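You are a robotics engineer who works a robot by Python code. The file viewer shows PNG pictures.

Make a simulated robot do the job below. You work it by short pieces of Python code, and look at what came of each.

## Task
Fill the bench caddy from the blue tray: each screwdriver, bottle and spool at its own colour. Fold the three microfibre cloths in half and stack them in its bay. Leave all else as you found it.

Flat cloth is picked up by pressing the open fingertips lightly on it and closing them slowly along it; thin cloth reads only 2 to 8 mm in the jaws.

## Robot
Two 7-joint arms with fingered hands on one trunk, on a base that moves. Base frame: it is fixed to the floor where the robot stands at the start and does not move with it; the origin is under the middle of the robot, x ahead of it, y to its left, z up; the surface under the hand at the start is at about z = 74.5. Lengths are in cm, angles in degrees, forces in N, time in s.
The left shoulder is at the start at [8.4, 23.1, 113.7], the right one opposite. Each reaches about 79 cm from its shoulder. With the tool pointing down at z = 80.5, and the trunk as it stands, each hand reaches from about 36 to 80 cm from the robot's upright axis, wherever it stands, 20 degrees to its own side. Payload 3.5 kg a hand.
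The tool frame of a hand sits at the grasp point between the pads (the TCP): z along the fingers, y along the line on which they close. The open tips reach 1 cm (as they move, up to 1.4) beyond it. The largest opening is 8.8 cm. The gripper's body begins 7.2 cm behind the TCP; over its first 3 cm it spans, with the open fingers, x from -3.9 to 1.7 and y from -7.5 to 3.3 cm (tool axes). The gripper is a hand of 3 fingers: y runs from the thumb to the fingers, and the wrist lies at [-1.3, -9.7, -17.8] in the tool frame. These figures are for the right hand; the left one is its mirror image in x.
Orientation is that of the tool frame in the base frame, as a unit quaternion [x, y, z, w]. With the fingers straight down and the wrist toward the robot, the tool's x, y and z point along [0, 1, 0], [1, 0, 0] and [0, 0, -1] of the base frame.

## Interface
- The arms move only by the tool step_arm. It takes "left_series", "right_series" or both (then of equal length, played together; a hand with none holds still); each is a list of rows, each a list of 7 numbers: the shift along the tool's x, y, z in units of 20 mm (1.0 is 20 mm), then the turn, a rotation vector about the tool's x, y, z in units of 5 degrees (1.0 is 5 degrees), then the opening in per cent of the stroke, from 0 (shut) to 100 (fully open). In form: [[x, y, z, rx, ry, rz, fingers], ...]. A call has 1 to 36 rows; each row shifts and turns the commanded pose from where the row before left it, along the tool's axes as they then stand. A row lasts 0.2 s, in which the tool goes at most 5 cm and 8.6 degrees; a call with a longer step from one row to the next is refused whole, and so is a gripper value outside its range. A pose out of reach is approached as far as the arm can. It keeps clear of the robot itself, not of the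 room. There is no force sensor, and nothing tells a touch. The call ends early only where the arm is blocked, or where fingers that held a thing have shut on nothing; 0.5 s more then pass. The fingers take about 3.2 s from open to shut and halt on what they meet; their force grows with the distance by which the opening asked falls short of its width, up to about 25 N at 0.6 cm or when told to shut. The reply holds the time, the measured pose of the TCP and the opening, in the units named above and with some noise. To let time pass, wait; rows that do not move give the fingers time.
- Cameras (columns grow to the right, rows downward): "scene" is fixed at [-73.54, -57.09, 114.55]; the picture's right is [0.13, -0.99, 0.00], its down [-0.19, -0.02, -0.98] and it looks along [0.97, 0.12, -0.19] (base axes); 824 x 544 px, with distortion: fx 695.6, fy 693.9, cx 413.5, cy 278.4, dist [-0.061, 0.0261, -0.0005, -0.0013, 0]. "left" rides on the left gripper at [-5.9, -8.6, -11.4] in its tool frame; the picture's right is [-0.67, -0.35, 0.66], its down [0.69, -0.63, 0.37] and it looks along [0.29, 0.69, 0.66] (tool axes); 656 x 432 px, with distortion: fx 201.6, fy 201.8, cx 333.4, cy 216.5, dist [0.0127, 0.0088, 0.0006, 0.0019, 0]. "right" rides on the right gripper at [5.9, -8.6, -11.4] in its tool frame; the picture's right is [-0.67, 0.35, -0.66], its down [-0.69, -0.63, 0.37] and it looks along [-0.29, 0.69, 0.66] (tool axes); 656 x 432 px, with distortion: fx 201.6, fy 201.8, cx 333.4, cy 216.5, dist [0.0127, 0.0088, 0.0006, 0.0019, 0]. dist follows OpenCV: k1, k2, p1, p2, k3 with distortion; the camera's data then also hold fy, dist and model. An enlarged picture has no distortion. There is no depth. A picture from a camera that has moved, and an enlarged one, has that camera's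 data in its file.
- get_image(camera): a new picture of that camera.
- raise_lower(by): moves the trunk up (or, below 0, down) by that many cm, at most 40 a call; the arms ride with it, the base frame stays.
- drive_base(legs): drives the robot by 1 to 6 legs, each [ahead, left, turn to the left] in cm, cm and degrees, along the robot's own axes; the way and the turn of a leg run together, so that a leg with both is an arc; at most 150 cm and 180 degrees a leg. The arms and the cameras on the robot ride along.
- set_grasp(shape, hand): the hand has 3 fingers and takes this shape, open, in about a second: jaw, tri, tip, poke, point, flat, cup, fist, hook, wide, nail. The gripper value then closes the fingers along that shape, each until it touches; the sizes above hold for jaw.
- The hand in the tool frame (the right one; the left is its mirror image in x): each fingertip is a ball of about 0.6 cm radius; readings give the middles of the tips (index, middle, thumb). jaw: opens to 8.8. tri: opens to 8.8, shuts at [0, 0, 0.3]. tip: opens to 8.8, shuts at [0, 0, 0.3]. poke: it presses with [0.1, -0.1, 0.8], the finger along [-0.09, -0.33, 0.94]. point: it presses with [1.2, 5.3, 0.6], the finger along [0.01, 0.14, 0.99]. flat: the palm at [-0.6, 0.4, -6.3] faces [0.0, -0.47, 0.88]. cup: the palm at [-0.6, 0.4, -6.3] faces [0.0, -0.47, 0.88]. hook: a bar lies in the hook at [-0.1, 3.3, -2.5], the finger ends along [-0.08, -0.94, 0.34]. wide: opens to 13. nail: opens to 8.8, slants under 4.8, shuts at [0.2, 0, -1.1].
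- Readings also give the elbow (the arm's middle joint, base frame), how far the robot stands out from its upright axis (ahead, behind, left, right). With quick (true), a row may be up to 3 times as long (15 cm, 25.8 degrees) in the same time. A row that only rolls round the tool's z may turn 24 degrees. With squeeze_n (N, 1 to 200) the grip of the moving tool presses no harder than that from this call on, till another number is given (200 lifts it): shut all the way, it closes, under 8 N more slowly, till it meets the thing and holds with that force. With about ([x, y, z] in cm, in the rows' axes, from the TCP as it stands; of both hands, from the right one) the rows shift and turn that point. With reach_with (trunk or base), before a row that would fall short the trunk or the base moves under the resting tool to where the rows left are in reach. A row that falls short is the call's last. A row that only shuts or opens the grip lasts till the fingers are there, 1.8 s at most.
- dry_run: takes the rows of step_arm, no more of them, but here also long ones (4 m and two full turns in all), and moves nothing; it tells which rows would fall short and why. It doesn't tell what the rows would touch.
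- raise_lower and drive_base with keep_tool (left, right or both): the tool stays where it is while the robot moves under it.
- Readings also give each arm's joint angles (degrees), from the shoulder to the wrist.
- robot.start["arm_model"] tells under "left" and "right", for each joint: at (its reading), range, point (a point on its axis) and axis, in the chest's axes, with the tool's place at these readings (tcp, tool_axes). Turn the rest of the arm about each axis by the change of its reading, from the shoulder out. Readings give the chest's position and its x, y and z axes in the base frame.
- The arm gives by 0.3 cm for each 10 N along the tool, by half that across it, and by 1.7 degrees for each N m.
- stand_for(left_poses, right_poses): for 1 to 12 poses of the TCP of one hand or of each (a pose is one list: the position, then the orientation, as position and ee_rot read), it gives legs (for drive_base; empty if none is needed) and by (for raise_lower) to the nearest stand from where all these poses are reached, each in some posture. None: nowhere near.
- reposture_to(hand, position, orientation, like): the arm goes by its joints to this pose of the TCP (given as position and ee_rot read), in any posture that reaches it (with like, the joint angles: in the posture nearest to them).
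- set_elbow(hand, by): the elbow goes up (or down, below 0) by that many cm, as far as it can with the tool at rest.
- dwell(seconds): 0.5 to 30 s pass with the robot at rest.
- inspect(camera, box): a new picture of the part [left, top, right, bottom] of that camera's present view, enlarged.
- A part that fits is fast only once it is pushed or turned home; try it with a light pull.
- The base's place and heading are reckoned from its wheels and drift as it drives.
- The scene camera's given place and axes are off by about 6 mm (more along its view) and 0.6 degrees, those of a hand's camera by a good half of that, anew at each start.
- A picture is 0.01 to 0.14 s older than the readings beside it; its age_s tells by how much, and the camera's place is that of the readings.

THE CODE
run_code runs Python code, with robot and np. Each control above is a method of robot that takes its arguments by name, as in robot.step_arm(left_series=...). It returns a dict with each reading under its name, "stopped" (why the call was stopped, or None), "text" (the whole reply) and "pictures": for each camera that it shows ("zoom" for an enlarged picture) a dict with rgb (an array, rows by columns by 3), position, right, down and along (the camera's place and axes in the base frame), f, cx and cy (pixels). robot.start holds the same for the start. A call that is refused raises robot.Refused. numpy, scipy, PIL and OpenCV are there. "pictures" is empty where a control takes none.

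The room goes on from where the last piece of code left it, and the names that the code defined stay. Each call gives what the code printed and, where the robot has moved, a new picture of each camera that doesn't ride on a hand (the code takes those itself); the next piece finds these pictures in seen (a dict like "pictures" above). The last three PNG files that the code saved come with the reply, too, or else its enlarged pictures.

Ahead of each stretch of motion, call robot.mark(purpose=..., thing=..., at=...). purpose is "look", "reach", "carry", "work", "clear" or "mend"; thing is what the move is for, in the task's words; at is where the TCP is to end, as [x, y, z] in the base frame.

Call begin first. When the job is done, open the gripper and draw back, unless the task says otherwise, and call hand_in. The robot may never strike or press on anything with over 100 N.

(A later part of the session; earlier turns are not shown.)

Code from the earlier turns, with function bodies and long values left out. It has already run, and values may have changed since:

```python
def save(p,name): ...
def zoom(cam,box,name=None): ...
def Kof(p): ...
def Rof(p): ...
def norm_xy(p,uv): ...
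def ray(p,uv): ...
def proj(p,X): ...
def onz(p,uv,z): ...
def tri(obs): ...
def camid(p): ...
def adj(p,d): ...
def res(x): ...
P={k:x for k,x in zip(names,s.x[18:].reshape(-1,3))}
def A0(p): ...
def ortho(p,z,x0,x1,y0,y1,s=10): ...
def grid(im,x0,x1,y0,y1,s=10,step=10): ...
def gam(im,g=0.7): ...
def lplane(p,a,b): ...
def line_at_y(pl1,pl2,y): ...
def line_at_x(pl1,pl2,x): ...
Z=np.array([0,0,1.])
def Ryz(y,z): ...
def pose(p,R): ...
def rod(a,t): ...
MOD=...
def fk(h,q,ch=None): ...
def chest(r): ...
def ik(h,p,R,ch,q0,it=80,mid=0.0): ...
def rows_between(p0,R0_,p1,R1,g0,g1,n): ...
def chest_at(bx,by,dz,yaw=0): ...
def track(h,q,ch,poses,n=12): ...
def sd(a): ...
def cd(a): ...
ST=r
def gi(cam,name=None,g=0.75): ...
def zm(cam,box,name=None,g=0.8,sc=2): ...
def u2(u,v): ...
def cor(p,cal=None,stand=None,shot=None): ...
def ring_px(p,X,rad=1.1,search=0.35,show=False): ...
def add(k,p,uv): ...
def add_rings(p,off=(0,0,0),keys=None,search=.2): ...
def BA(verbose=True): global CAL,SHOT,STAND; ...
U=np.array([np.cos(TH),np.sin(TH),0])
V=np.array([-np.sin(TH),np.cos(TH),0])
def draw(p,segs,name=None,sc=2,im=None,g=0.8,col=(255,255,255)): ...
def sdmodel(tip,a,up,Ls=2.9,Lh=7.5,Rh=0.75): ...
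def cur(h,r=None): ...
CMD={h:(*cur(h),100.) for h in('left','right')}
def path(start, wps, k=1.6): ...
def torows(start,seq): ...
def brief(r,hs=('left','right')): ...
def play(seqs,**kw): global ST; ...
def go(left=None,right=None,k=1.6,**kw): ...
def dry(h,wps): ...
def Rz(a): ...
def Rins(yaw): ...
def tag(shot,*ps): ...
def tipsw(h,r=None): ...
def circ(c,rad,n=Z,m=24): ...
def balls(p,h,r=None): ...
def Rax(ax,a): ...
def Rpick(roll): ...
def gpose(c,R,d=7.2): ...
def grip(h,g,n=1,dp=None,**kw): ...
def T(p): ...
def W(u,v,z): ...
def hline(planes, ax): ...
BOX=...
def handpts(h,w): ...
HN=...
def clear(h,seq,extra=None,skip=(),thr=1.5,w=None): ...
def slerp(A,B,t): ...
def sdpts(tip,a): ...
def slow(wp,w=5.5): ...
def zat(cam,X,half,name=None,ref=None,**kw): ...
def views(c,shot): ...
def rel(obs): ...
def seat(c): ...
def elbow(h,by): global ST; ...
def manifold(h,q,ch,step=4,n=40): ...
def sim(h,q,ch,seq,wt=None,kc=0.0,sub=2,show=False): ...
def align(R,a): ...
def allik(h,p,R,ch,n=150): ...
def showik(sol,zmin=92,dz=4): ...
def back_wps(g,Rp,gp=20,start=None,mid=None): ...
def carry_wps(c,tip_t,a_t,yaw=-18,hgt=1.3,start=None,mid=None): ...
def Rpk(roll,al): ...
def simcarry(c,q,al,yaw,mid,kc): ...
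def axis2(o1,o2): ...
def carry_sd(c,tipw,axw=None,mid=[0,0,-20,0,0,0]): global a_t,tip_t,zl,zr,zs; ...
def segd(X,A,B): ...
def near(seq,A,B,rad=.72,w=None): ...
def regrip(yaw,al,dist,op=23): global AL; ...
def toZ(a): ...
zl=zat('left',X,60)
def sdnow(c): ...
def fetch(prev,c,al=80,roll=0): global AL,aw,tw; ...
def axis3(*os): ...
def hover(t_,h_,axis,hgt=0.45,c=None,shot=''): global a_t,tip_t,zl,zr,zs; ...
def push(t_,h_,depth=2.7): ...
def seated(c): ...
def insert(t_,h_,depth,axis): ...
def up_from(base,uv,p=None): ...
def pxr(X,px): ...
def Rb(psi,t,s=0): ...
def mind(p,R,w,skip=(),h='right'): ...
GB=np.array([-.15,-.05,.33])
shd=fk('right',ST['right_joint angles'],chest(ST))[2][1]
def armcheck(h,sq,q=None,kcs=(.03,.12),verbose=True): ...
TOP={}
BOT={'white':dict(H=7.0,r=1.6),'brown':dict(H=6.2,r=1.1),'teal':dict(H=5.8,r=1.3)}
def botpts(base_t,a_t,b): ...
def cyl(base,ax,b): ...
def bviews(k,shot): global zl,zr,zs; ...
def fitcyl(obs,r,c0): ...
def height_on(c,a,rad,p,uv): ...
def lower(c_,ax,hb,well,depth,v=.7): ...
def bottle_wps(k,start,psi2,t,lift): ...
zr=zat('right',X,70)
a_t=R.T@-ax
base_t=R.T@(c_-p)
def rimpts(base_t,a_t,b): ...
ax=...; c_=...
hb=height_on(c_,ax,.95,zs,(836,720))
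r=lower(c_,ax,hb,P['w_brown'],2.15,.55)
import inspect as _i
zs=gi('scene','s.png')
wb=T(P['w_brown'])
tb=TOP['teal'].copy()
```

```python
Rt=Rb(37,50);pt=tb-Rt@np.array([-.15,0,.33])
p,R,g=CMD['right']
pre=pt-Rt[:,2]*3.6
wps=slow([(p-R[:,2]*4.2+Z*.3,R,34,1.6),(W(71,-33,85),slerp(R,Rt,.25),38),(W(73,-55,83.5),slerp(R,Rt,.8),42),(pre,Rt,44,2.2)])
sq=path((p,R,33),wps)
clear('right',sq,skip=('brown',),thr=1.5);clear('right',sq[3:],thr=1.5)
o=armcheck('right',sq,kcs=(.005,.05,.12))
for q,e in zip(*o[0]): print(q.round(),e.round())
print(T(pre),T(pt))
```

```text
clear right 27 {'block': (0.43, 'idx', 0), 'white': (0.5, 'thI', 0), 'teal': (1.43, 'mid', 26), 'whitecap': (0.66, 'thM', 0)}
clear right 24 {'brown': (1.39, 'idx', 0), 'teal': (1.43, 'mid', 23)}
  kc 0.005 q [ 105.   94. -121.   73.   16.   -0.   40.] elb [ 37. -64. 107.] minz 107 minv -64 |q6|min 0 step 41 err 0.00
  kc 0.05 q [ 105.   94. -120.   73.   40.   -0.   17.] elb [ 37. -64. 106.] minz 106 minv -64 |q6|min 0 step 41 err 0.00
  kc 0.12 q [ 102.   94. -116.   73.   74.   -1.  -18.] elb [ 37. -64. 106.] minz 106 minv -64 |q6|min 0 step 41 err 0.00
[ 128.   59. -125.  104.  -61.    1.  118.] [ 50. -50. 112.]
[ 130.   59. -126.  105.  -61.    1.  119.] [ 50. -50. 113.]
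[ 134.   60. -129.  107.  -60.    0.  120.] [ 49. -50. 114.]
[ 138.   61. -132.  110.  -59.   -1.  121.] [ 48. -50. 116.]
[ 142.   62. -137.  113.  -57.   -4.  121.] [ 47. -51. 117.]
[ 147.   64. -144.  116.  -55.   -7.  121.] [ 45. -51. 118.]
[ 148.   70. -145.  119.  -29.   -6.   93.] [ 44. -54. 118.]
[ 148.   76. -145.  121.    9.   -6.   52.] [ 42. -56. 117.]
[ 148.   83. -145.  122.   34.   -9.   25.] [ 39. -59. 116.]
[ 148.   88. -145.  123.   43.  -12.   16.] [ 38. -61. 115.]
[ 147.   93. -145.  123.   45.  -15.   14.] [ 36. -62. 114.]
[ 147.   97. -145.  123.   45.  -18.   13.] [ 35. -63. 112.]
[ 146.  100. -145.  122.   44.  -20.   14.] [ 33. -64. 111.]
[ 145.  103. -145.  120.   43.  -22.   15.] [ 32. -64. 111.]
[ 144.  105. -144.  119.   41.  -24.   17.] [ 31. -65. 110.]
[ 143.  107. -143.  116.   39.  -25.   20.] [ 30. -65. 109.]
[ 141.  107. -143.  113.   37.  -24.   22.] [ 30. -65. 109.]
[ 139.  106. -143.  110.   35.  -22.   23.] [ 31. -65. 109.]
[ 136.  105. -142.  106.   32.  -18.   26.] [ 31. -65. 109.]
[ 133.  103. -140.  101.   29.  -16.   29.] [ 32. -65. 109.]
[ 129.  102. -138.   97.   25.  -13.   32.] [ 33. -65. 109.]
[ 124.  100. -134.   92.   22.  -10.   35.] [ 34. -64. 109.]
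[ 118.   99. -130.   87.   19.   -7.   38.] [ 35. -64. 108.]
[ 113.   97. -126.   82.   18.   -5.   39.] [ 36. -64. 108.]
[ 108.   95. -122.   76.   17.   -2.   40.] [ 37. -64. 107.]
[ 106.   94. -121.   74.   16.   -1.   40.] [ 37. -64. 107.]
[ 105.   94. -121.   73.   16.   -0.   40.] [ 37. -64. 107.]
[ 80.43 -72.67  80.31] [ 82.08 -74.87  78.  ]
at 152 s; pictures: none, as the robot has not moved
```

```python
print(MOD['right']['rng'])
for nm,(pp,RR) in dict(now=(p,R),mid=sq[13][:2],pre=(pre,Rt),pt=(pt,Rt)).items():
    print(nm);showik(allik('right',pp,RR,chest(ST)),zmin=84,dz=5)
```

```text
[[ -66.  170.]
 [ -23.  147.]
 [-147.  147.]
 [   2.  144.]
 [-164.  164.]
 [-164.  164.]
 [-172.  172.]]
now
   [ 139.  -21.  143.  102.  -15. -103. -137.] [ 46. -15. 106.]
   [ 128.   58. -126.  103. -162.   -1. -140.] [ 50. -50. 112.]
   [ 130.   57. -128.  103. -110.   -3.  170.] [ 50. -49. 113.]
   [ 62.  41. -26. 102.  86. -76. -37.] [ 46. -51.  84.]
   [ 64.  45. -32. 102.  87. -71. -37.] [ 47. -52.  86.]
   [ 71.  53. -44. 103.  88. -59. -36.] [ 48. -54.  90.]
   [ 98.  64. -83. 103.  91. -30. -35.] [ 49. -55. 102.]
   [ 118.   62. -111.  103.   95.  -11.  -39.] [ 50. -52. 109.]
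   [ 127.   59. -124.  103.  126.   -2.  -68.] [ 50. -50. 112.]
   [  69.   51.  -40.  102. -126.   63.  110.] [ 47. -54.  89.]
   [  77.   58.  -53.  103. -118.   51.  117.] [ 48. -55.  93.]
   [  84.   61.  -63.  103. -113.   43.  122.] [ 48. -56.  96.]
   [ 118.   63. -111.  103.  -91.   11.  136.] [ 50. -52. 108.]
   [ 124.   60. -119.  103.  -81.    5.  133.] [ 50. -51. 111.]
   [139. -21. 143. 102. 101. 103. -21.] [ 46. -15. 106.]
   [ 130.   57. -129.  103.   72.    3.  -14.] [ 50. -49. 113.]
   [ 128.   58. -126.  103.    0.    1.   57.] [ 50. -50. 112.]
mid
   [ 132.    3.  130.  120.   -9. -106. -144.] [ 52. -26. 109.]
   [ 145.   18.  145.  120.  -26.  -86. -167.] [ 51. -32. 117.]
   [-12. 138.   2. 116. -23. -15.  98.] [ 35. -58. 117.]
   [  89.  -11.   84.  121.   43. -143.  -81.] [ 50. -26.  88.]
   [  97.  -11.   92.  121.   34. -139.  -91.] [ 51. -25.  91.]
   [ 26.  88.  -6. 118.  72. -48. -14.] [ 30. -67.  97.]
   [ 40. 101. -28. 119.  66. -34.  -5.] [ 31. -66. 104.]
   [ 86. 105. -80. 121.  56. -27.   4.] [ 31. -66. 107.]
   [-38. 118.  41. 114.  51. -20.  12.] [ 32. -64. 110.]
   [ -28.  121.   29.  115. -145.   18. -170.] [ 32. -63. 111.]
   [  28.   60.   11.  118. -147.   78.  112.] [ 32. -63.  85.]
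   [  26.   85.   -3.  118. -134.   52.  138.] [ 30. -67.  96.]
   [  31.   96.  -16.  119. -131.   40.  151.] [ 30. -67. 101.]
   [  57.  104.  -48.  120. -134.   30.  164.] [ 31. -66. 106.]
   [ 81.  -9.  75. 121. 115. 145.  -7.] [ 49. -28.  84.]
   [ 89. -11.  83. 121. 111. 143. -12.] [ 50. -26.  87.]
   [ 95. -11.  90. 121. 109. 139. -16.] [ 51. -25.  90.]
   [107. -10. 103. 121. 106. 132. -22.] [ 52. -24.  95.]
   [136.   6. 134. 120. 104. 101. -33.] [ 52. -27. 111.]
   [144.  16. 144. 120. 104.  88. -37.] [ 51. -31. 116.]
pre
   [ 103.   30.  119.   72.   -7.  -79. -131.] [ 54. -44.  98.]
   [ 113.   38.  134.   72.  -22.  -69. -146.] [ 54. -46. 104.]
   [ 117.   42.  140.   71.  -28.  -64. -153.] [ 53. -47. 106.]
   [ 103.   93. -119.   72. -108.   -0.  164.] [ 37. -64. 106.]
   [ 72.  26.  75.  72.  31. -88. -91.] [ 49. -47.  85.]
   [ 74.  25.  79.  72.  28. -89. -94.] [ 50. -46.  86.]
   [  88.   25.   98.   72.   13.  -87. -110.] [ 53. -44.  91.]
   [ 52.  91. -47.  72.  85. -20. -39.] [ 34. -66. 100.]
   [ 56.  92. -53.  72.  86. -18. -38.] [ 35. -66. 100.]
   [ 103.   93. -118.   72.  119.   -0.  -63.] [ 37. -64. 106.]
   [  38.   58.   17.   71. -144.   59.   95.] [ 36. -62.  85.]
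   [  36.   71.    0.   70. -128.   45.  109.] [ 34. -64.  90.]
   [  45.   88.  -34.   71. -109.   25.  127.] [ 34. -66.  98.]
   [ 101.   93. -115.   72.  -78.    1.  133.] [ 37. -64. 106.]
   [116.  40. 139.  71. 117.  66.  -7.] [ 53. -47. 105.]
   [ 70.  26.  72.  72. 162.  88.  40.] [ 49. -47.  84.]
   [ 74.  25.  78.  72. 157.  89.  35.] [ 50. -46.  85.]
   [ 91.  25. 102.  72. 139.  86.  16.] [ 53. -44.  92.]
   [ 103.   93. -119.   72.    8.    0.   48.] [ 37. -64. 106.]
pt
   [  92.   87. -109.   59. -161.   -7. -139.] [ 40. -63. 103.]
   [ 47.  50.  28.  58.  63. -61. -70.] [ 40. -58.  84.]
   [ 70.  32.  73.  59.  32. -79. -95.] [ 48. -50.  85.]
   [ 43.  70.  -7.  58.  83. -39. -60.] [ 36. -63.  90.]
   [ 56.  84. -48.  59. 103. -20. -62.] [ 37. -65.  97.]
   [ 75.  88. -82.  60. 133. -10. -82.] [ 38. -64. 101.]
   [  47.   50.   28.   58. -150.   61.   77.] [ 40. -58.  84.]
   [  44.   56.   18.   58. -140.   54.   85.] [ 38. -60.  86.]
   [  45.   76.  -22.   58. -106.   31.  105.] [ 36. -64.  93.]
   [ 65.  87. -65.  59. -73.  14. 104.] [ 37. -65.  99.]
   [ 78.  88. -87.  60. -42.   8.  85.] [ 38. -64. 101.]
   [110.  46. 145.  59. 116.  59.  -3.] [ 52. -50. 103.]
   [ 105.   84. -134.   59.   62.   13.   -1.] [ 41. -62. 105.]
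   [ 73.  31.  79.  60. 162.  79.  36.] [ 49. -49.  86.]
   [103.  38. 129.  59. 126.  68.   4.] [ 53. -48.  99.]
   [105.  41. 134.  59. 122.  65.   2.] [ 53. -49. 100.]
at 152 s; pictures: none, as the robot has not moved
```

```python
for q0 in ([100,64,-86,103,-102,27,132],[84,61,-63,103,-113,43,122]):
    q1,e,pts=ik('right',fk('right',ST['right_joint angles'],chest(ST))[0],R,chest(ST),np.array(q0,float),it=60);print(q1.round(),pts[3].round())
    o=armcheck('right',sq+path(sq[-1],[(pt,Rt,44,1)]),q=q1,kcs=(.005,.05,.12))
    for q,e in list(zip(*o[0]))[::3]: print(q.round(),e.round())
```

```text
[ 101.   65.  -87.  104. -103.   28.  131.] [ 49. -55. 103.]
  kc 0.005 q [  48.   81.  -31.   60. -100.   26.  109.] elb [ 36. -65.  95.] minz 95 minv -65 |q6|min 26 step 35 err 0.00
  kc 0.05 q [  46.   78.  -25.   60. -104.   29.  107.] elb [ 36. -65.  94.] minz 94 minv -65 |q6|min 28 step 26 err 0.00
  kc 0.12 q [  44.   76.  -20.   60. -108.   32.  106.] elb [ 36. -64.  93.] minz 93 minv -66 |q6|min 29 step 25 err 0.00
[ 101.   65.  -86.  104. -104.   28.  132.] [ 49. -55. 103.]
[ 103.   69.  -85.  111. -107.   31.  136.] [ 48. -56. 105.]
[ 101.   83.  -84.  120. -114.   31.  144.] [ 42. -61. 106.]
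[  97.   96.  -84.  124. -120.   30.  151.] [ 36. -64. 107.]
[  91.  104.  -83.  123. -133.   28.  165.] [ 32. -65. 108.]
[  28.  105.  -21.  116. -140.   31.  170.] [ 29. -66. 106.]
[  26.  101.  -19.  105. -136.   29.  164.] [ 29. -67. 103.]
[  33.   95.  -25.   91. -126.   27.  150.] [ 31. -67. 101.]
[  42.   89.  -30.   75. -113.   26.  131.] [ 33. -66.  98.]
[  43.   88.  -31.   72. -110.   26.  127.] [ 34. -66.  98.]
[  46.   83.  -32.   65. -104.   26.  116.] [ 35. -65.  96.]
[  48.   81.  -31.   60. -100.   26.  109.] [ 36. -65.  95.]
[  84.   61.  -63.  104. -113.   43.  123.] [ 48. -56.  96.]
  kc 0.005 q [  48.   81.  -31.   60. -100.   26.  109.] elb [ 36. -65.  95.] minz 95 minv -65 |q6|min 26 step 25 err 0.00
  kc 0.05 q [  46.   78.  -25.   60. -104.   29.  107.] elb [ 36. -65.  94.] minz 94 minv -65 |q6|min 29 step 23 err 0.00
  kc 0.12 q [  44.   76.  -20.   60. -108.   32.  106.] elb [ 36. -64.  93.] minz 93 minv -66 |q6|min 31 step 11 err 0.00
[  84.   61.  -63.  104. -113.   44.  123.] [ 48. -56.  97.]
[  85.   66.  -61.  110. -115.   47.  127.] [ 47. -57.  98.]
[  80.   79.  -58.  119. -117.   45.  135.] [ 42. -62. 100.]
[  72.   93.  -54.  124. -119.   38.  143.] [ 36. -65. 103.]
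[  64.  103.  -53.  122. -130.   32.  159.] [ 32. -66. 106.]
[  28.  105.  -21.  116. -140.   31.  170.] [ 29. -66. 106.]
[  26.  101.  -19.  105. -136.   29.  164.] [ 29. -67. 103.]
[  33.   95.  -25.   91. -126.   27.  150.] [ 31. -67. 101.]
[  42.   89.  -30.   75. -113.   26.  131.] [ 33. -66.  98.]
[  43.   88.  -31.   72. -110.   26.  127.] [ 34. -66.  98.]
[  46.   83.  -32.   65. -104.   26.  116.] [ 35. -65.  96.]
[  48.   81.  -31.   60. -100.   26.  109.] [ 36. -65.  95.]
at 152 s; pictures: none, as the robot has not moved
```

```python
p,R,g=CMD['right']
robot.mark(purpose='clear',thing='brown bottle',at=list((p-R[:,2]*4.2+Z*.3).round(1)))
grip('right',33)
X=[P['w_brown'],P['w_brown']+Z*4]+circ(P['w_brown'],2.2)
b=BOT['brown']
zl=zat('left',X,60);zr=zat('right',X,60)
for z,n in((zl,'a.png'),(zr,'b.png')): draw(z,cyl(P['w_brown']-Z*3.4,Z,b),n,col=(255,0,255))
```

```text
t=153.6 stopped=None
 right p=[ 74.54 -21.9   80.19] err=[ 0.07  0.   -0.03] rot=[-0.15 -0.09  0.05] w=2.69 q=[ 128.   58. -125.  104.  -62.    1.  118.] elbow=[49.7, -50.0, 112.2] 
 chest [19.13, -13.58, 100.22]
at 154 s; pictures: scene, a.png, b.png
```

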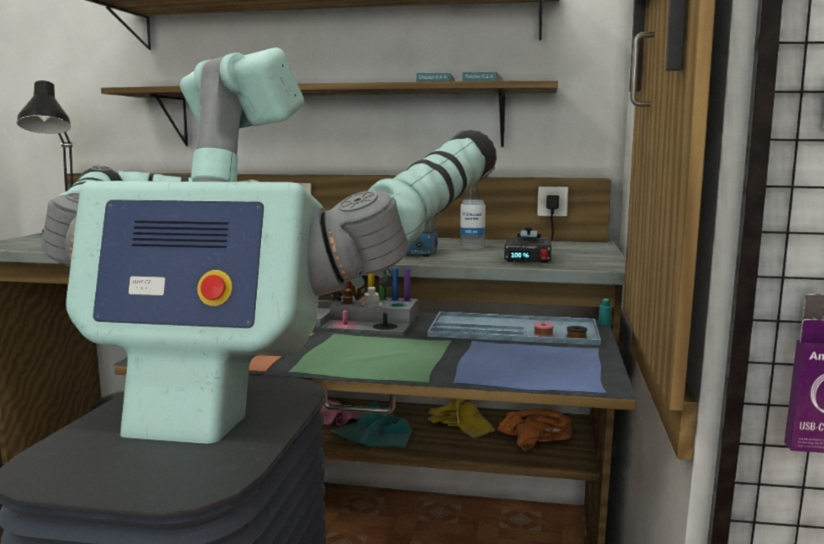

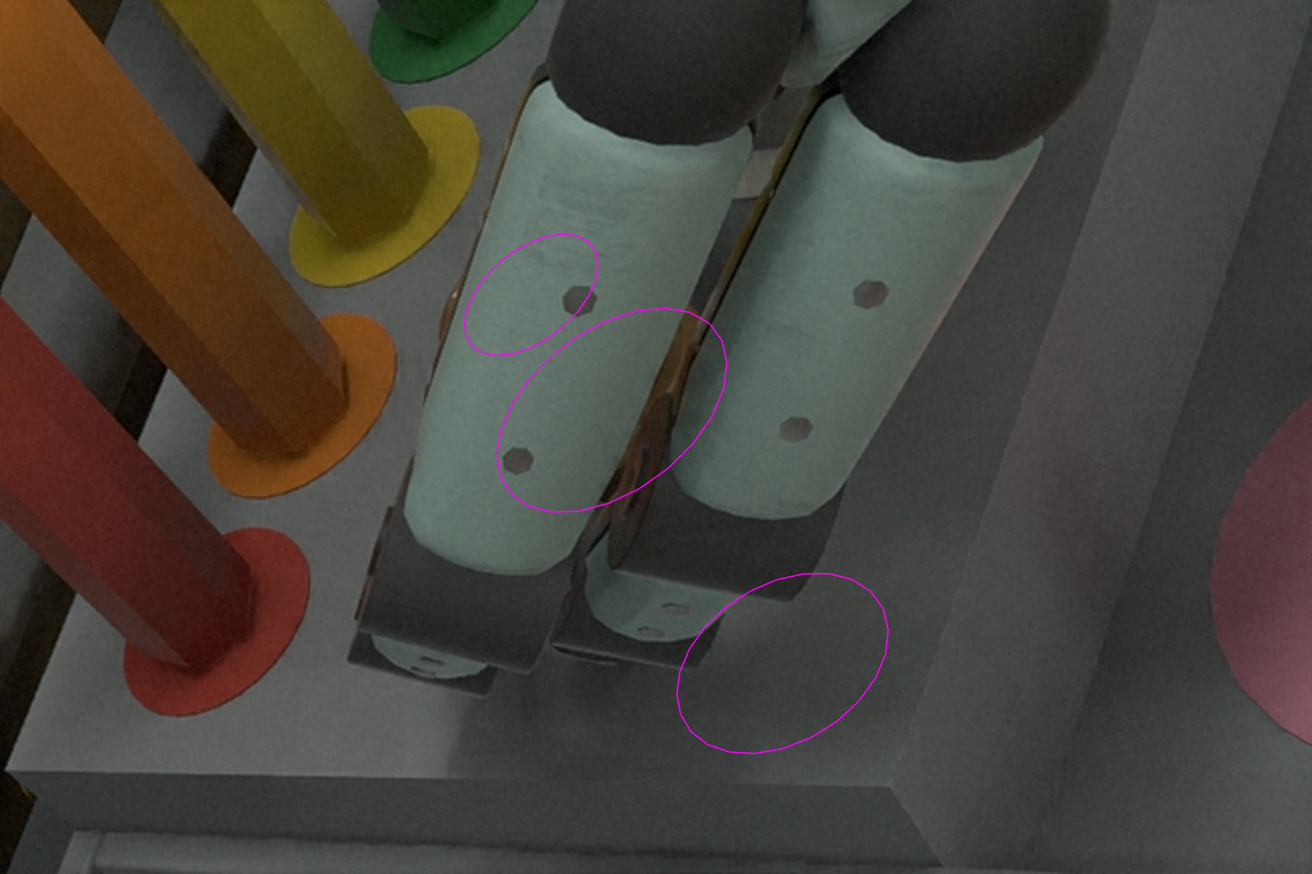

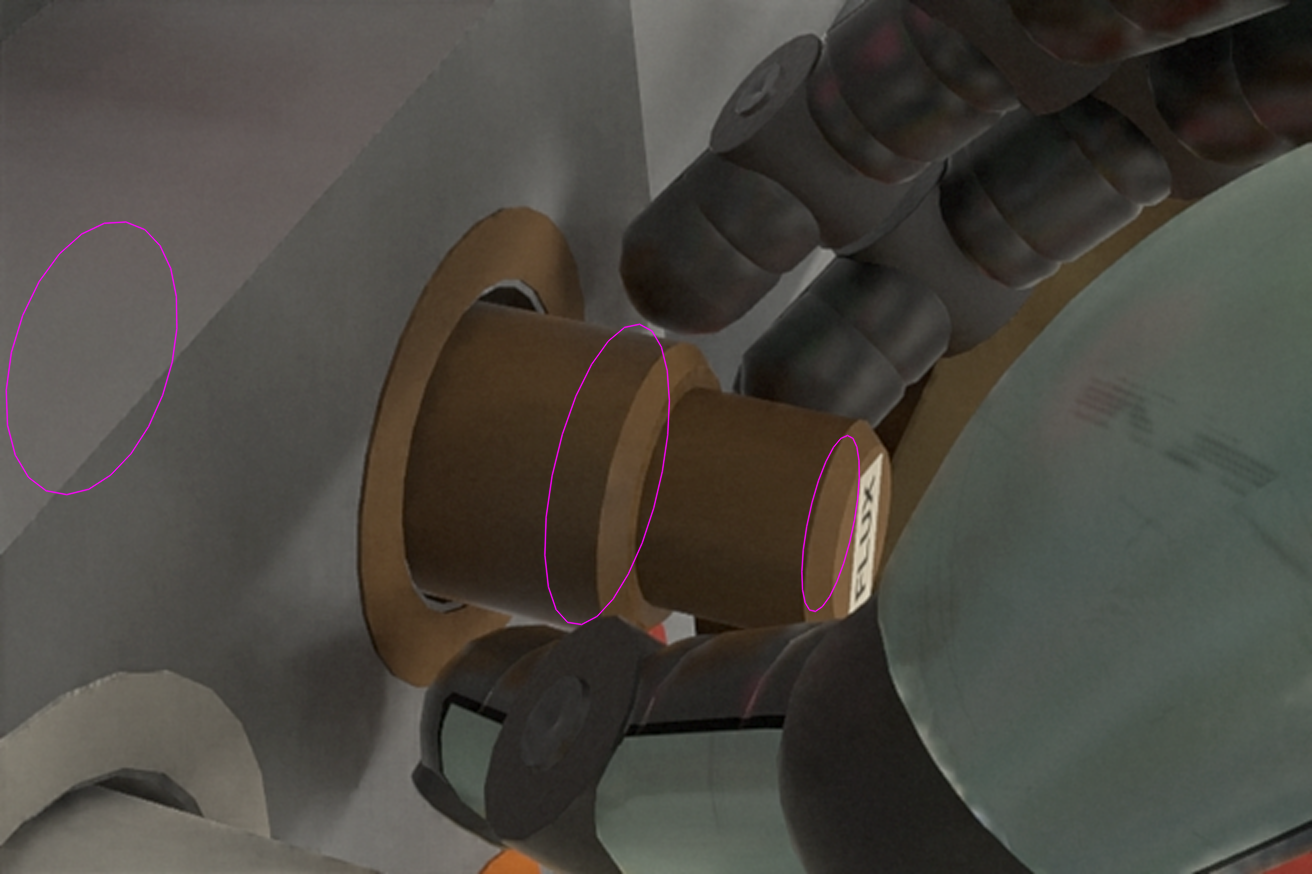

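```python
elbow('right',-12)
print(ST['text'][:200])
p,R,g=CMD['right']
wps=slow([(p-R[:,2]*4.2+Z*.3,R,34,1.6),(W(72,-33,85),slerp(R,Rt,.25),38),(W(75,-55,83.5),slerp(R,Rt,.75),42),(pre,Rt,44,2.2)])
sq=path((p,R,33),wps)
clear('right',sq,skip=('brown',),thr=1.5);clear('right',sq[3:],thr=1.5)
o=armcheck('right',sq,kcs=(.005,.05,.12))
for q,e in list(zip(*o[0]))[::2]: print(q.round(),e.round())
```

```text
t=155.2 stopped=None
 right p=[ 74.37 -21.9   80.2 ] err=[-0.1   0.   -0.02] rot=[-0.11 -0.09 -0.05] w=2.79 q=[  93.   64.  -76.  104. -109.   35.  129.] elbow=[48.6, -55.7, 100.11] 
 chest [19.12, -13.6, 100.21]
time: 155.2
left_position: [74.06, -8.91, 84.5]
left_ee_rot: [0.889, 0.457, -0.001, 0.0]
left_width: 8.77
left_shape: jaw
left_fingertips: [[-0.49, 4.89, 0.18], [0.87, 4.96, 0.31], [-0.01, -5.05, 0.04
clear right 27 {'block': (0.43, 'idx', 0), 'white': (0.5, 'thI', 0), 'teal': (1.43, 'mid', 26), 'whitecap': (0.66, 'thM', 0)}
clear right 24 {'brown': (1.35, 'idx', 0), 'teal': (1.43, 'mid', 23), 'whitecap': (1.49, 'th', 1)}
  kc 0.005 q [  77.   95.  -82.   74. -100.   10.  142.] elb [ 35. -65. 103.] minz 100 minv -64 |q6|min 10 step 8 err 0.00
  kc 0.05 q [  59.   94.  -58.   73. -103.   16.  136.] elb [ 34. -66. 101.] minz 100 minv -64 |q6|min 16 step 6 err 0.00
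  kc 0.12 q [  43.   87.  -30.   72. -111.   26.  128.] elb [ 34. -66.  98.] minz 98 minv -65 |q6|min 24 step 5 err 0.00
[  93.   64.  -76.  104. -108.   35.  128.] [ 49. -56. 100.]
[  94.   66.  -75.  108. -109.   36.  131.] [ 48. -56. 101.]
[  95.   72.  -74.  113. -111.   38.  135.] [ 47. -58. 102.]
[  92.   81.  -73.  118. -114.   37.  139.] [ 43. -61. 103.]
[  89.   90.  -72.  121. -115.   34.  142.] [ 39. -63. 105.]
[  85.   97.  -72.  121. -119.   31.  147.] [ 36. -65. 106.]
[  82.  101.  -72.  119. -124.   28.  154.] [ 33. -65. 106.]
[  78.  104.  -72.  115. -130.   26.  162.] [ 32. -66. 107.]
[  75.  106.  -72.  110. -135.   24.  169.] [ 31. -66. 107.]
[  74.  105.  -73.  103. -133.   20.  169.] [ 31. -66. 106.]
[  73.  103.  -74.   95. -129.   17.  166.] [ 32. -66. 106.]
[  74.  100.  -77.   86. -121.   14.  160.] [ 33. -66. 105.]
[  77.   97.  -81.   77. -106.   10.  148.] [ 35. -65. 104.]
[  77.   95.  -82.   74. -100.   10.  142.] [ 35. -65. 103.]
at 155 s; pictures: scene
```

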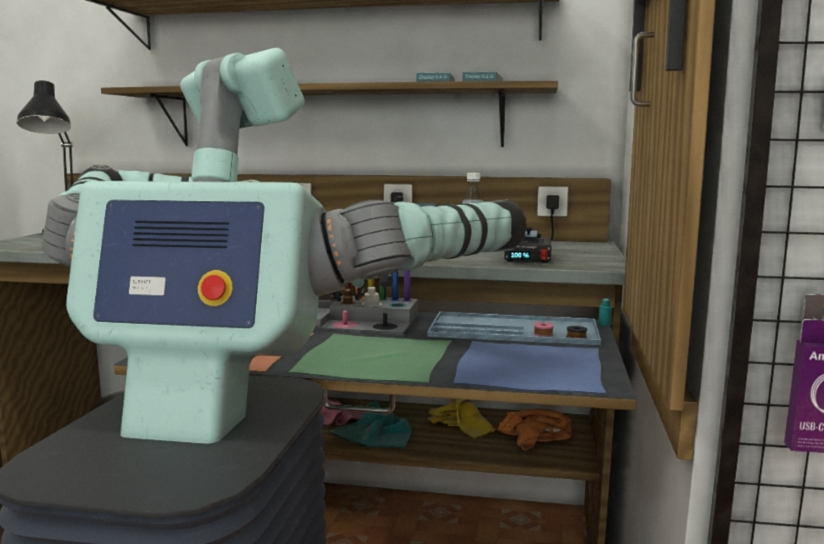

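```python
robot.mark(purpose='reach',thing='teal bottle',at=list(pt.round(1)))
play({'right':sq})
k='teal';b=BOT[k];bs=TOP[k]-Z*b['H']
X=[bs,TOP[k]]+circ(bs,2.5)
zr=zat('right',X,50);zs=zat('scene',X,40);tag('Rt0',zr);tag('S',zs)
draw(zr,cyl(bs,Z,b),'a.png',col=(255,0,255));draw(zs,cyl(bs,Z,b),'b.png',col=(255,0,255))
X=[P['w_brown'],P['w_teal']+Z*4,P['w_teal'],P['w_brown']+Z*4]
zl=zat('left',X,70);draw(zl,cyl(P['w_brown']-Z*3.4,Z,BOT['brown'])+cyl(P['w_white']-Z*3.4,Z,BOT['white']),'c.png',col=(255,0,255))
```

```text
t=161.6 stopped=None
 right p=[ 76.94 -76.41  80.42] err=[ 0.04 -0.02  0.11] rot=[-0.16 -0.15  0.33] w=3.74 q=[  76.   95.  -80.   74. -100.   10.  141.] elbow=[35.0, -65.4, 103.3] 
 chest [19.07, -13.7, 100.27]
at 162 s; pictures: scene, a.png, b.png, c.png
```

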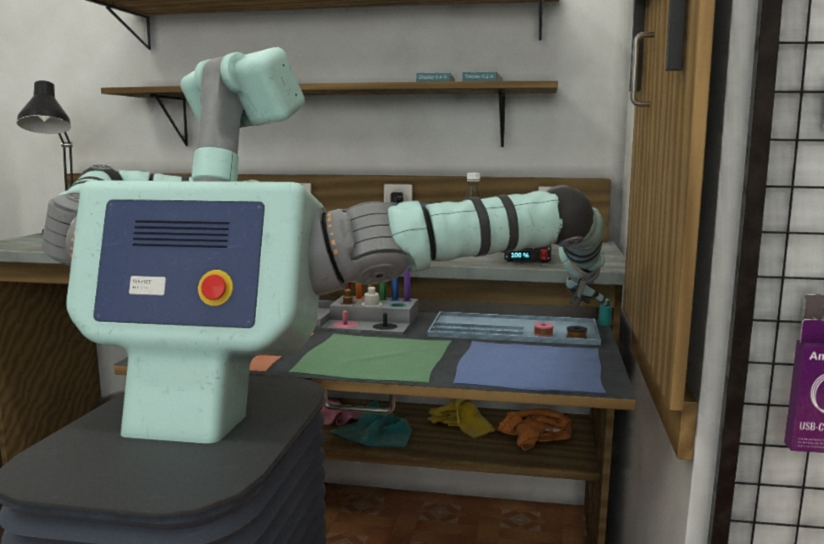

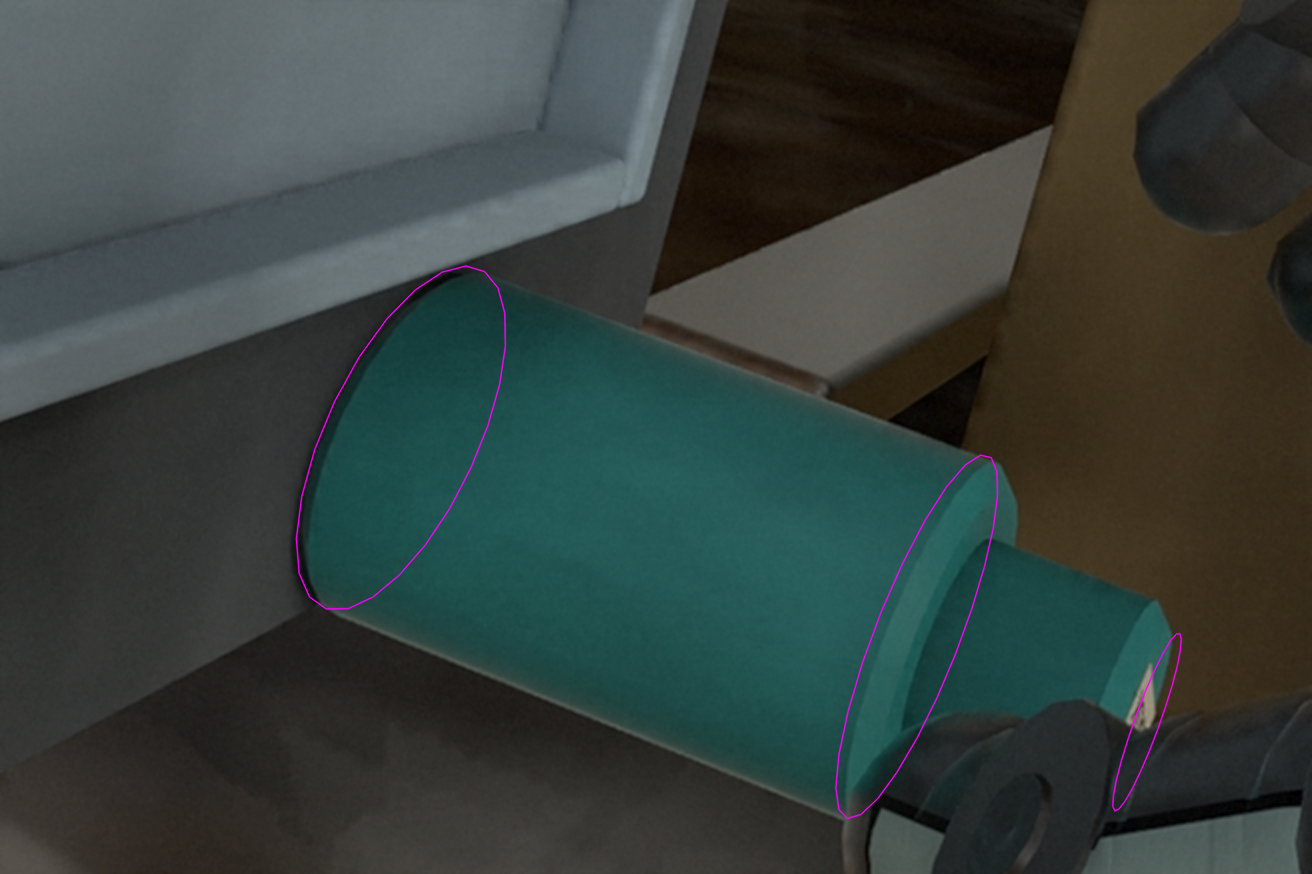

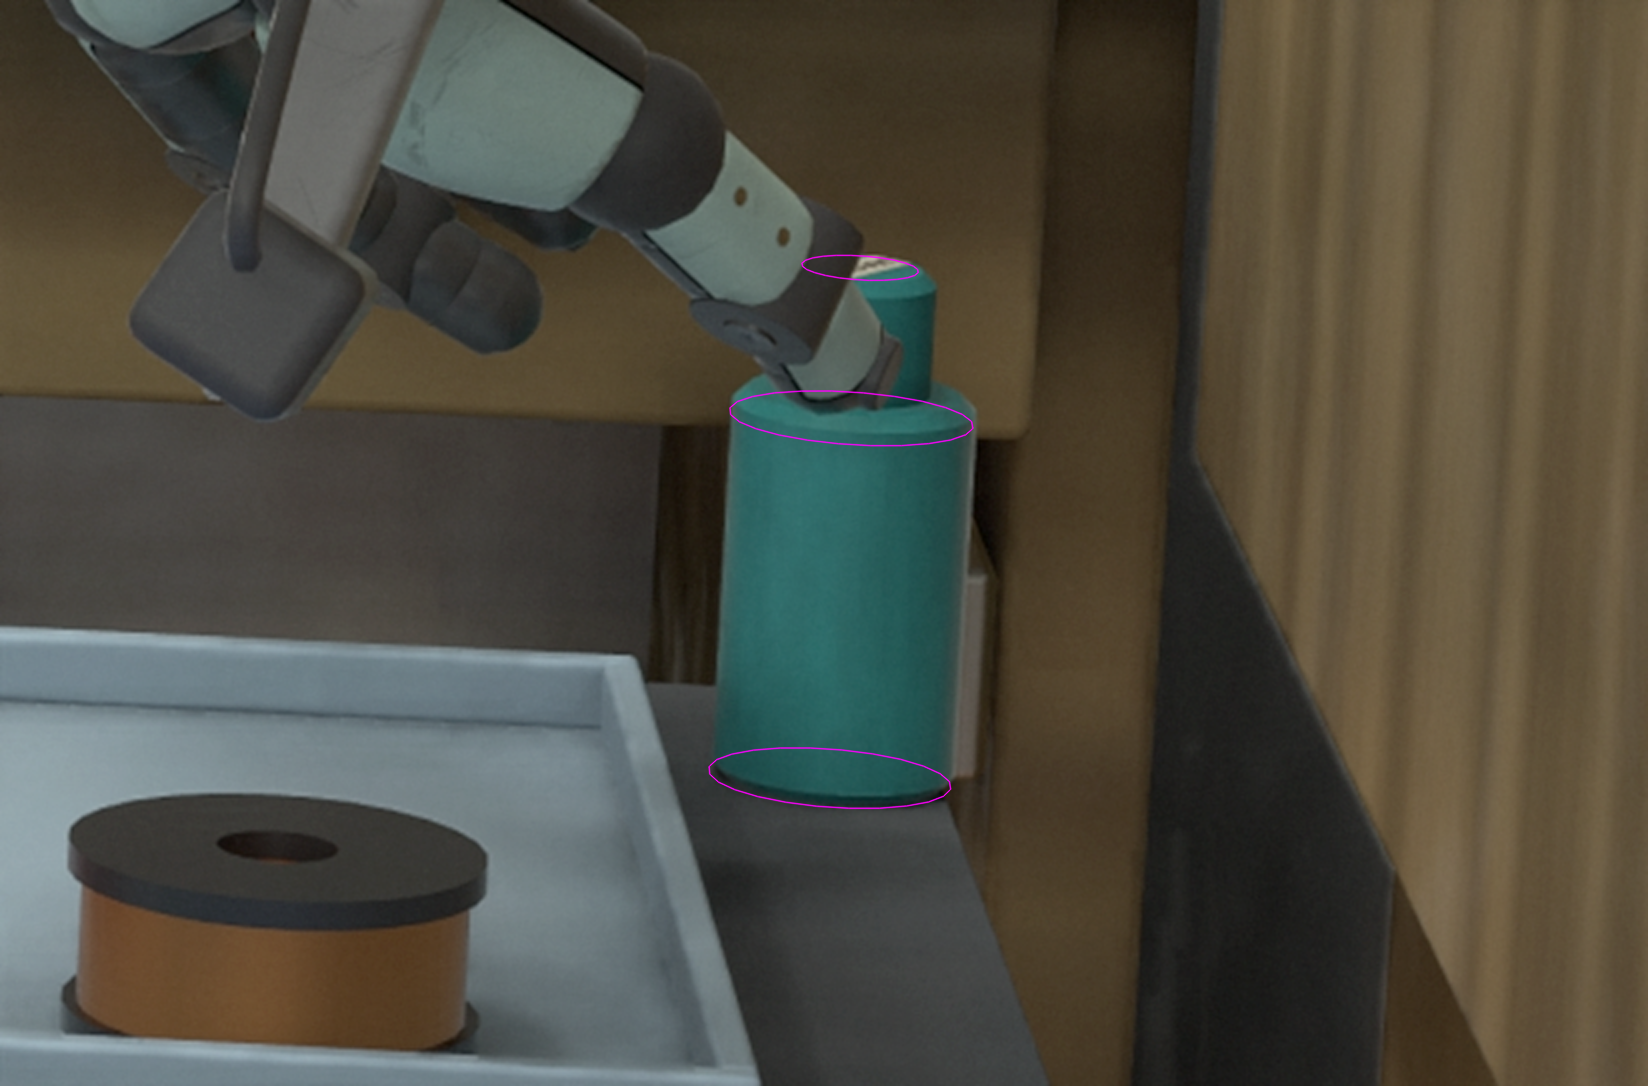

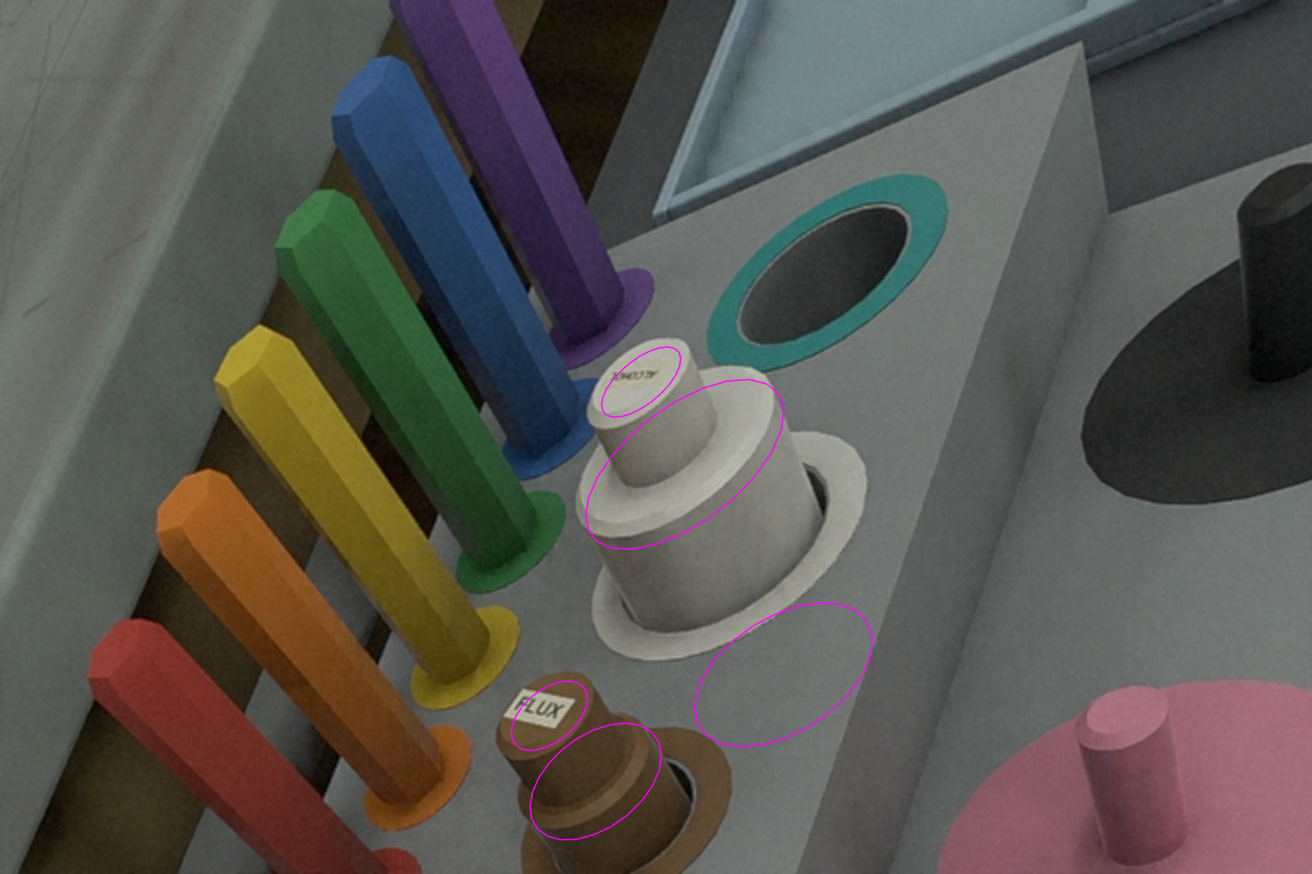

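```python
bs=TOP['teal']-Z*5.8+U*0.03
a_t=Rt.T@(-Z);base_t=Rt.T@(bs-pt);print(a_t,base_t)
s1=path(CMD['right'],[(pt,Rt,42,0.9)],k=1)
lift=[(pt+Z*2.0,Rt,0,.9),(pt+Z*3.3+V*3.5-U*2,Rt,0,1.8)]
def teal_wps(start,psi2,t):
    p0,R0_,_=start;R2_=align(Rb(psi2,t),a_t);pe=P['w_teal']+Z*.9-R2_@base_t;zt=pe[2]+.8
    return slow([(p0+Z*2.0,R0_,0,.9),(p0+Z*3.3+V*3.5-U*2,R0_,0,1.8),(W(76.5,-52,zt),slerp(R0_,R2_,.5),0),(W(75.5,-38,zt),slerp(R0_,R2_,.92),0),(pe+Z*.5,R2_,0,1.6),(pe,R2_,0,1)])
for psi2 in (75,85,95):
    s2=path((pt,Rt,0),teal_wps((pt,Rt,0),psi2,50))
    clear('right',s2,extra=rimpts(base_t,a_t,BOT['teal']),skip=('teal',),w=2.4,thr=1.2)
    pe,R2_,_=s2[-1];print(mind(pe-Z*2.9,R2_,2.4,skip=('teal',)),mind(pe-Z*2.9,R2_,3.3,skip=('teal','block')))
    o=armcheck('right',s1+s2,kcs=(.005,.05))
for q,e in list(zip(*o[0]))[::2]: print(q.round(),e.round())
```

```text
[0.77 0.   0.64] [2.24 0.02 2.36]
clear right 25 {'table': (0.15, 'obj0', 0), 'slab': (0.9, 'midP', 3), 'block': (0.87, 'obj0', 24), 'trayB': (0.81, 'obj8', 2), 'trayR': (0.76, 'obj8', 2)}
(-0.0, 'block', 'idx') (-0.01, 'white', 'idxP')
  kc 0.005 q [  74.   77.  -57.  121. -155.   49.  161.] elb [ 42. -62.  98.] minz 98 minv -64 |q6|min 10 step 19 err 0.00
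  kc 0.05 q [  63.   71.  -42.  120. -154.   56.  149.] elb [ 41. -62.  94.] minz 94 minv -64 |q6|min 10 step 19 err 0.00
clear right 25 {'table': (0.15, 'obj0', 0), 'slab': (0.9, 'midP', 3), 'block': (0.87, 'obj0', 24), 'trayB': (0.81, 'obj8', 2), 'trayR': (0.76, 'obj8', 2)}
(-0.0, 'block', 'idx') (0.52, 'white', 'midD')
  kc 0.005 q [  81.   82.  -67.  118. -138.   31.  153.] elb [ 41. -63. 101.] minz 100 minv -64 |q6|min 10 step 18 err 0.00
  kc 0.05 q [  67.   78.  -49.  118. -135.   39.  140.] elb [ 41. -63.  97.] minz 97 minv -64 |q6|min 10 step 18 err 0.00
clear right 25 {'table': (0.15, 'obj0', 0), 'slab': (0.9, 'midP', 3), 'block': (0.87, 'obj0', 24), 'trayB': (0.81, 'obj8', 2), 'trayR': (0.76, 'obj8', 2)}
(-0.0, 'block', 'idx') (0.57, 'white', 'midD')
  kc 0.005 q [  90.   85.  -79.  114. -102.   18.  122.] elb [ 41. -62. 103.] minz 100 minv -64 |q6|min 10 step 17 err 0.00
  kc 0.05 q [  81.   83.  -67.  113. -103.   23.  119.] elb [ 41. -63. 101.] minz 100 minv -64 |q6|min 10 step 17 err 0.00
[ 75.  95. -80.  73. -98.  11. 140.] [ 35. -65. 103.]
[ 73.  92. -77.  68. -83.  10. 123.] [ 36. -65. 102.]
[ 68.  88. -69.  62. -73.  13. 108.] [ 37. -65. 100.]
[ 67.  88. -69.  61. -72.  13. 106.] [ 37. -65. 100.]
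[ 69.  89. -70.  62. -73.  14. 108.] [ 37. -65. 101.]
[ 76.  94. -80.  70. -90.  12. 130.] [ 36. -65. 103.]
[  76.   99.  -79.   83. -114.   12.  153.] [ 34. -66. 105.]
[  76.  102.  -78.   93. -115.   12.  153.] [ 33. -66. 106.]
[  78.  103.  -78.  101. -112.   11.  146.] [ 32. -66. 106.]
[  81.  103.  -78.  107. -103.   11.  135.] [ 32. -66. 107.]
[ 83. 101. -78. 110. -87.  12. 114.] [ 34. -65. 106.]
[ 82.  96. -74. 111. -75.  16.  97.] [ 36. -65. 105.]
[ 85.  92. -75. 112. -80.  17. 100.] [ 38. -64. 104.]
[ 89.  89. -78. 113. -91.  17. 111.] [ 39. -63. 104.]
[  90.   85.  -79.  114. -100.   18.  120.] [ 41. -63. 104.]
[  90.   85.  -79.  114. -102.   18.  122.] [ 41. -62. 103.]
at 162 s; pictures: none, as the robot has not moved
```

```python
play({'right':s1})
zr=zat('right',[bs,bs+Z*5.8]+circ(bs+Z*3,2.5),50);draw(zr,cyl(bs,Z,b),'a.png',col=(255,0,255))
print(T(tipsw('right')-bs).round(2) if True else 0)
zs=zat('scene',[bs,bs+Z*5.8],40);draw(zs,cyl(bs,Z,b),'b.png',col=(255,0,255))
```

```text
t=163.2 stopped=None
 right p=[ 78.42 -78.69  78.06] err=[-0.04 -0.03  0.06] rot=[ 0.04  0.04 -0.2 ] w=3.71 q=[ 68.  88. -70.  61. -74.  12. 109.] elbow=[36.9, -64.8, 100.0] 
 chest [19.07, -13.71, 100.27]
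[[ 1.64  1.89  2.75]
 [ 2.13  1.11  3.76]
 [-2.13 -1.47  3.09]]
at 163 s; pictures: scene, a.png, b.png
```

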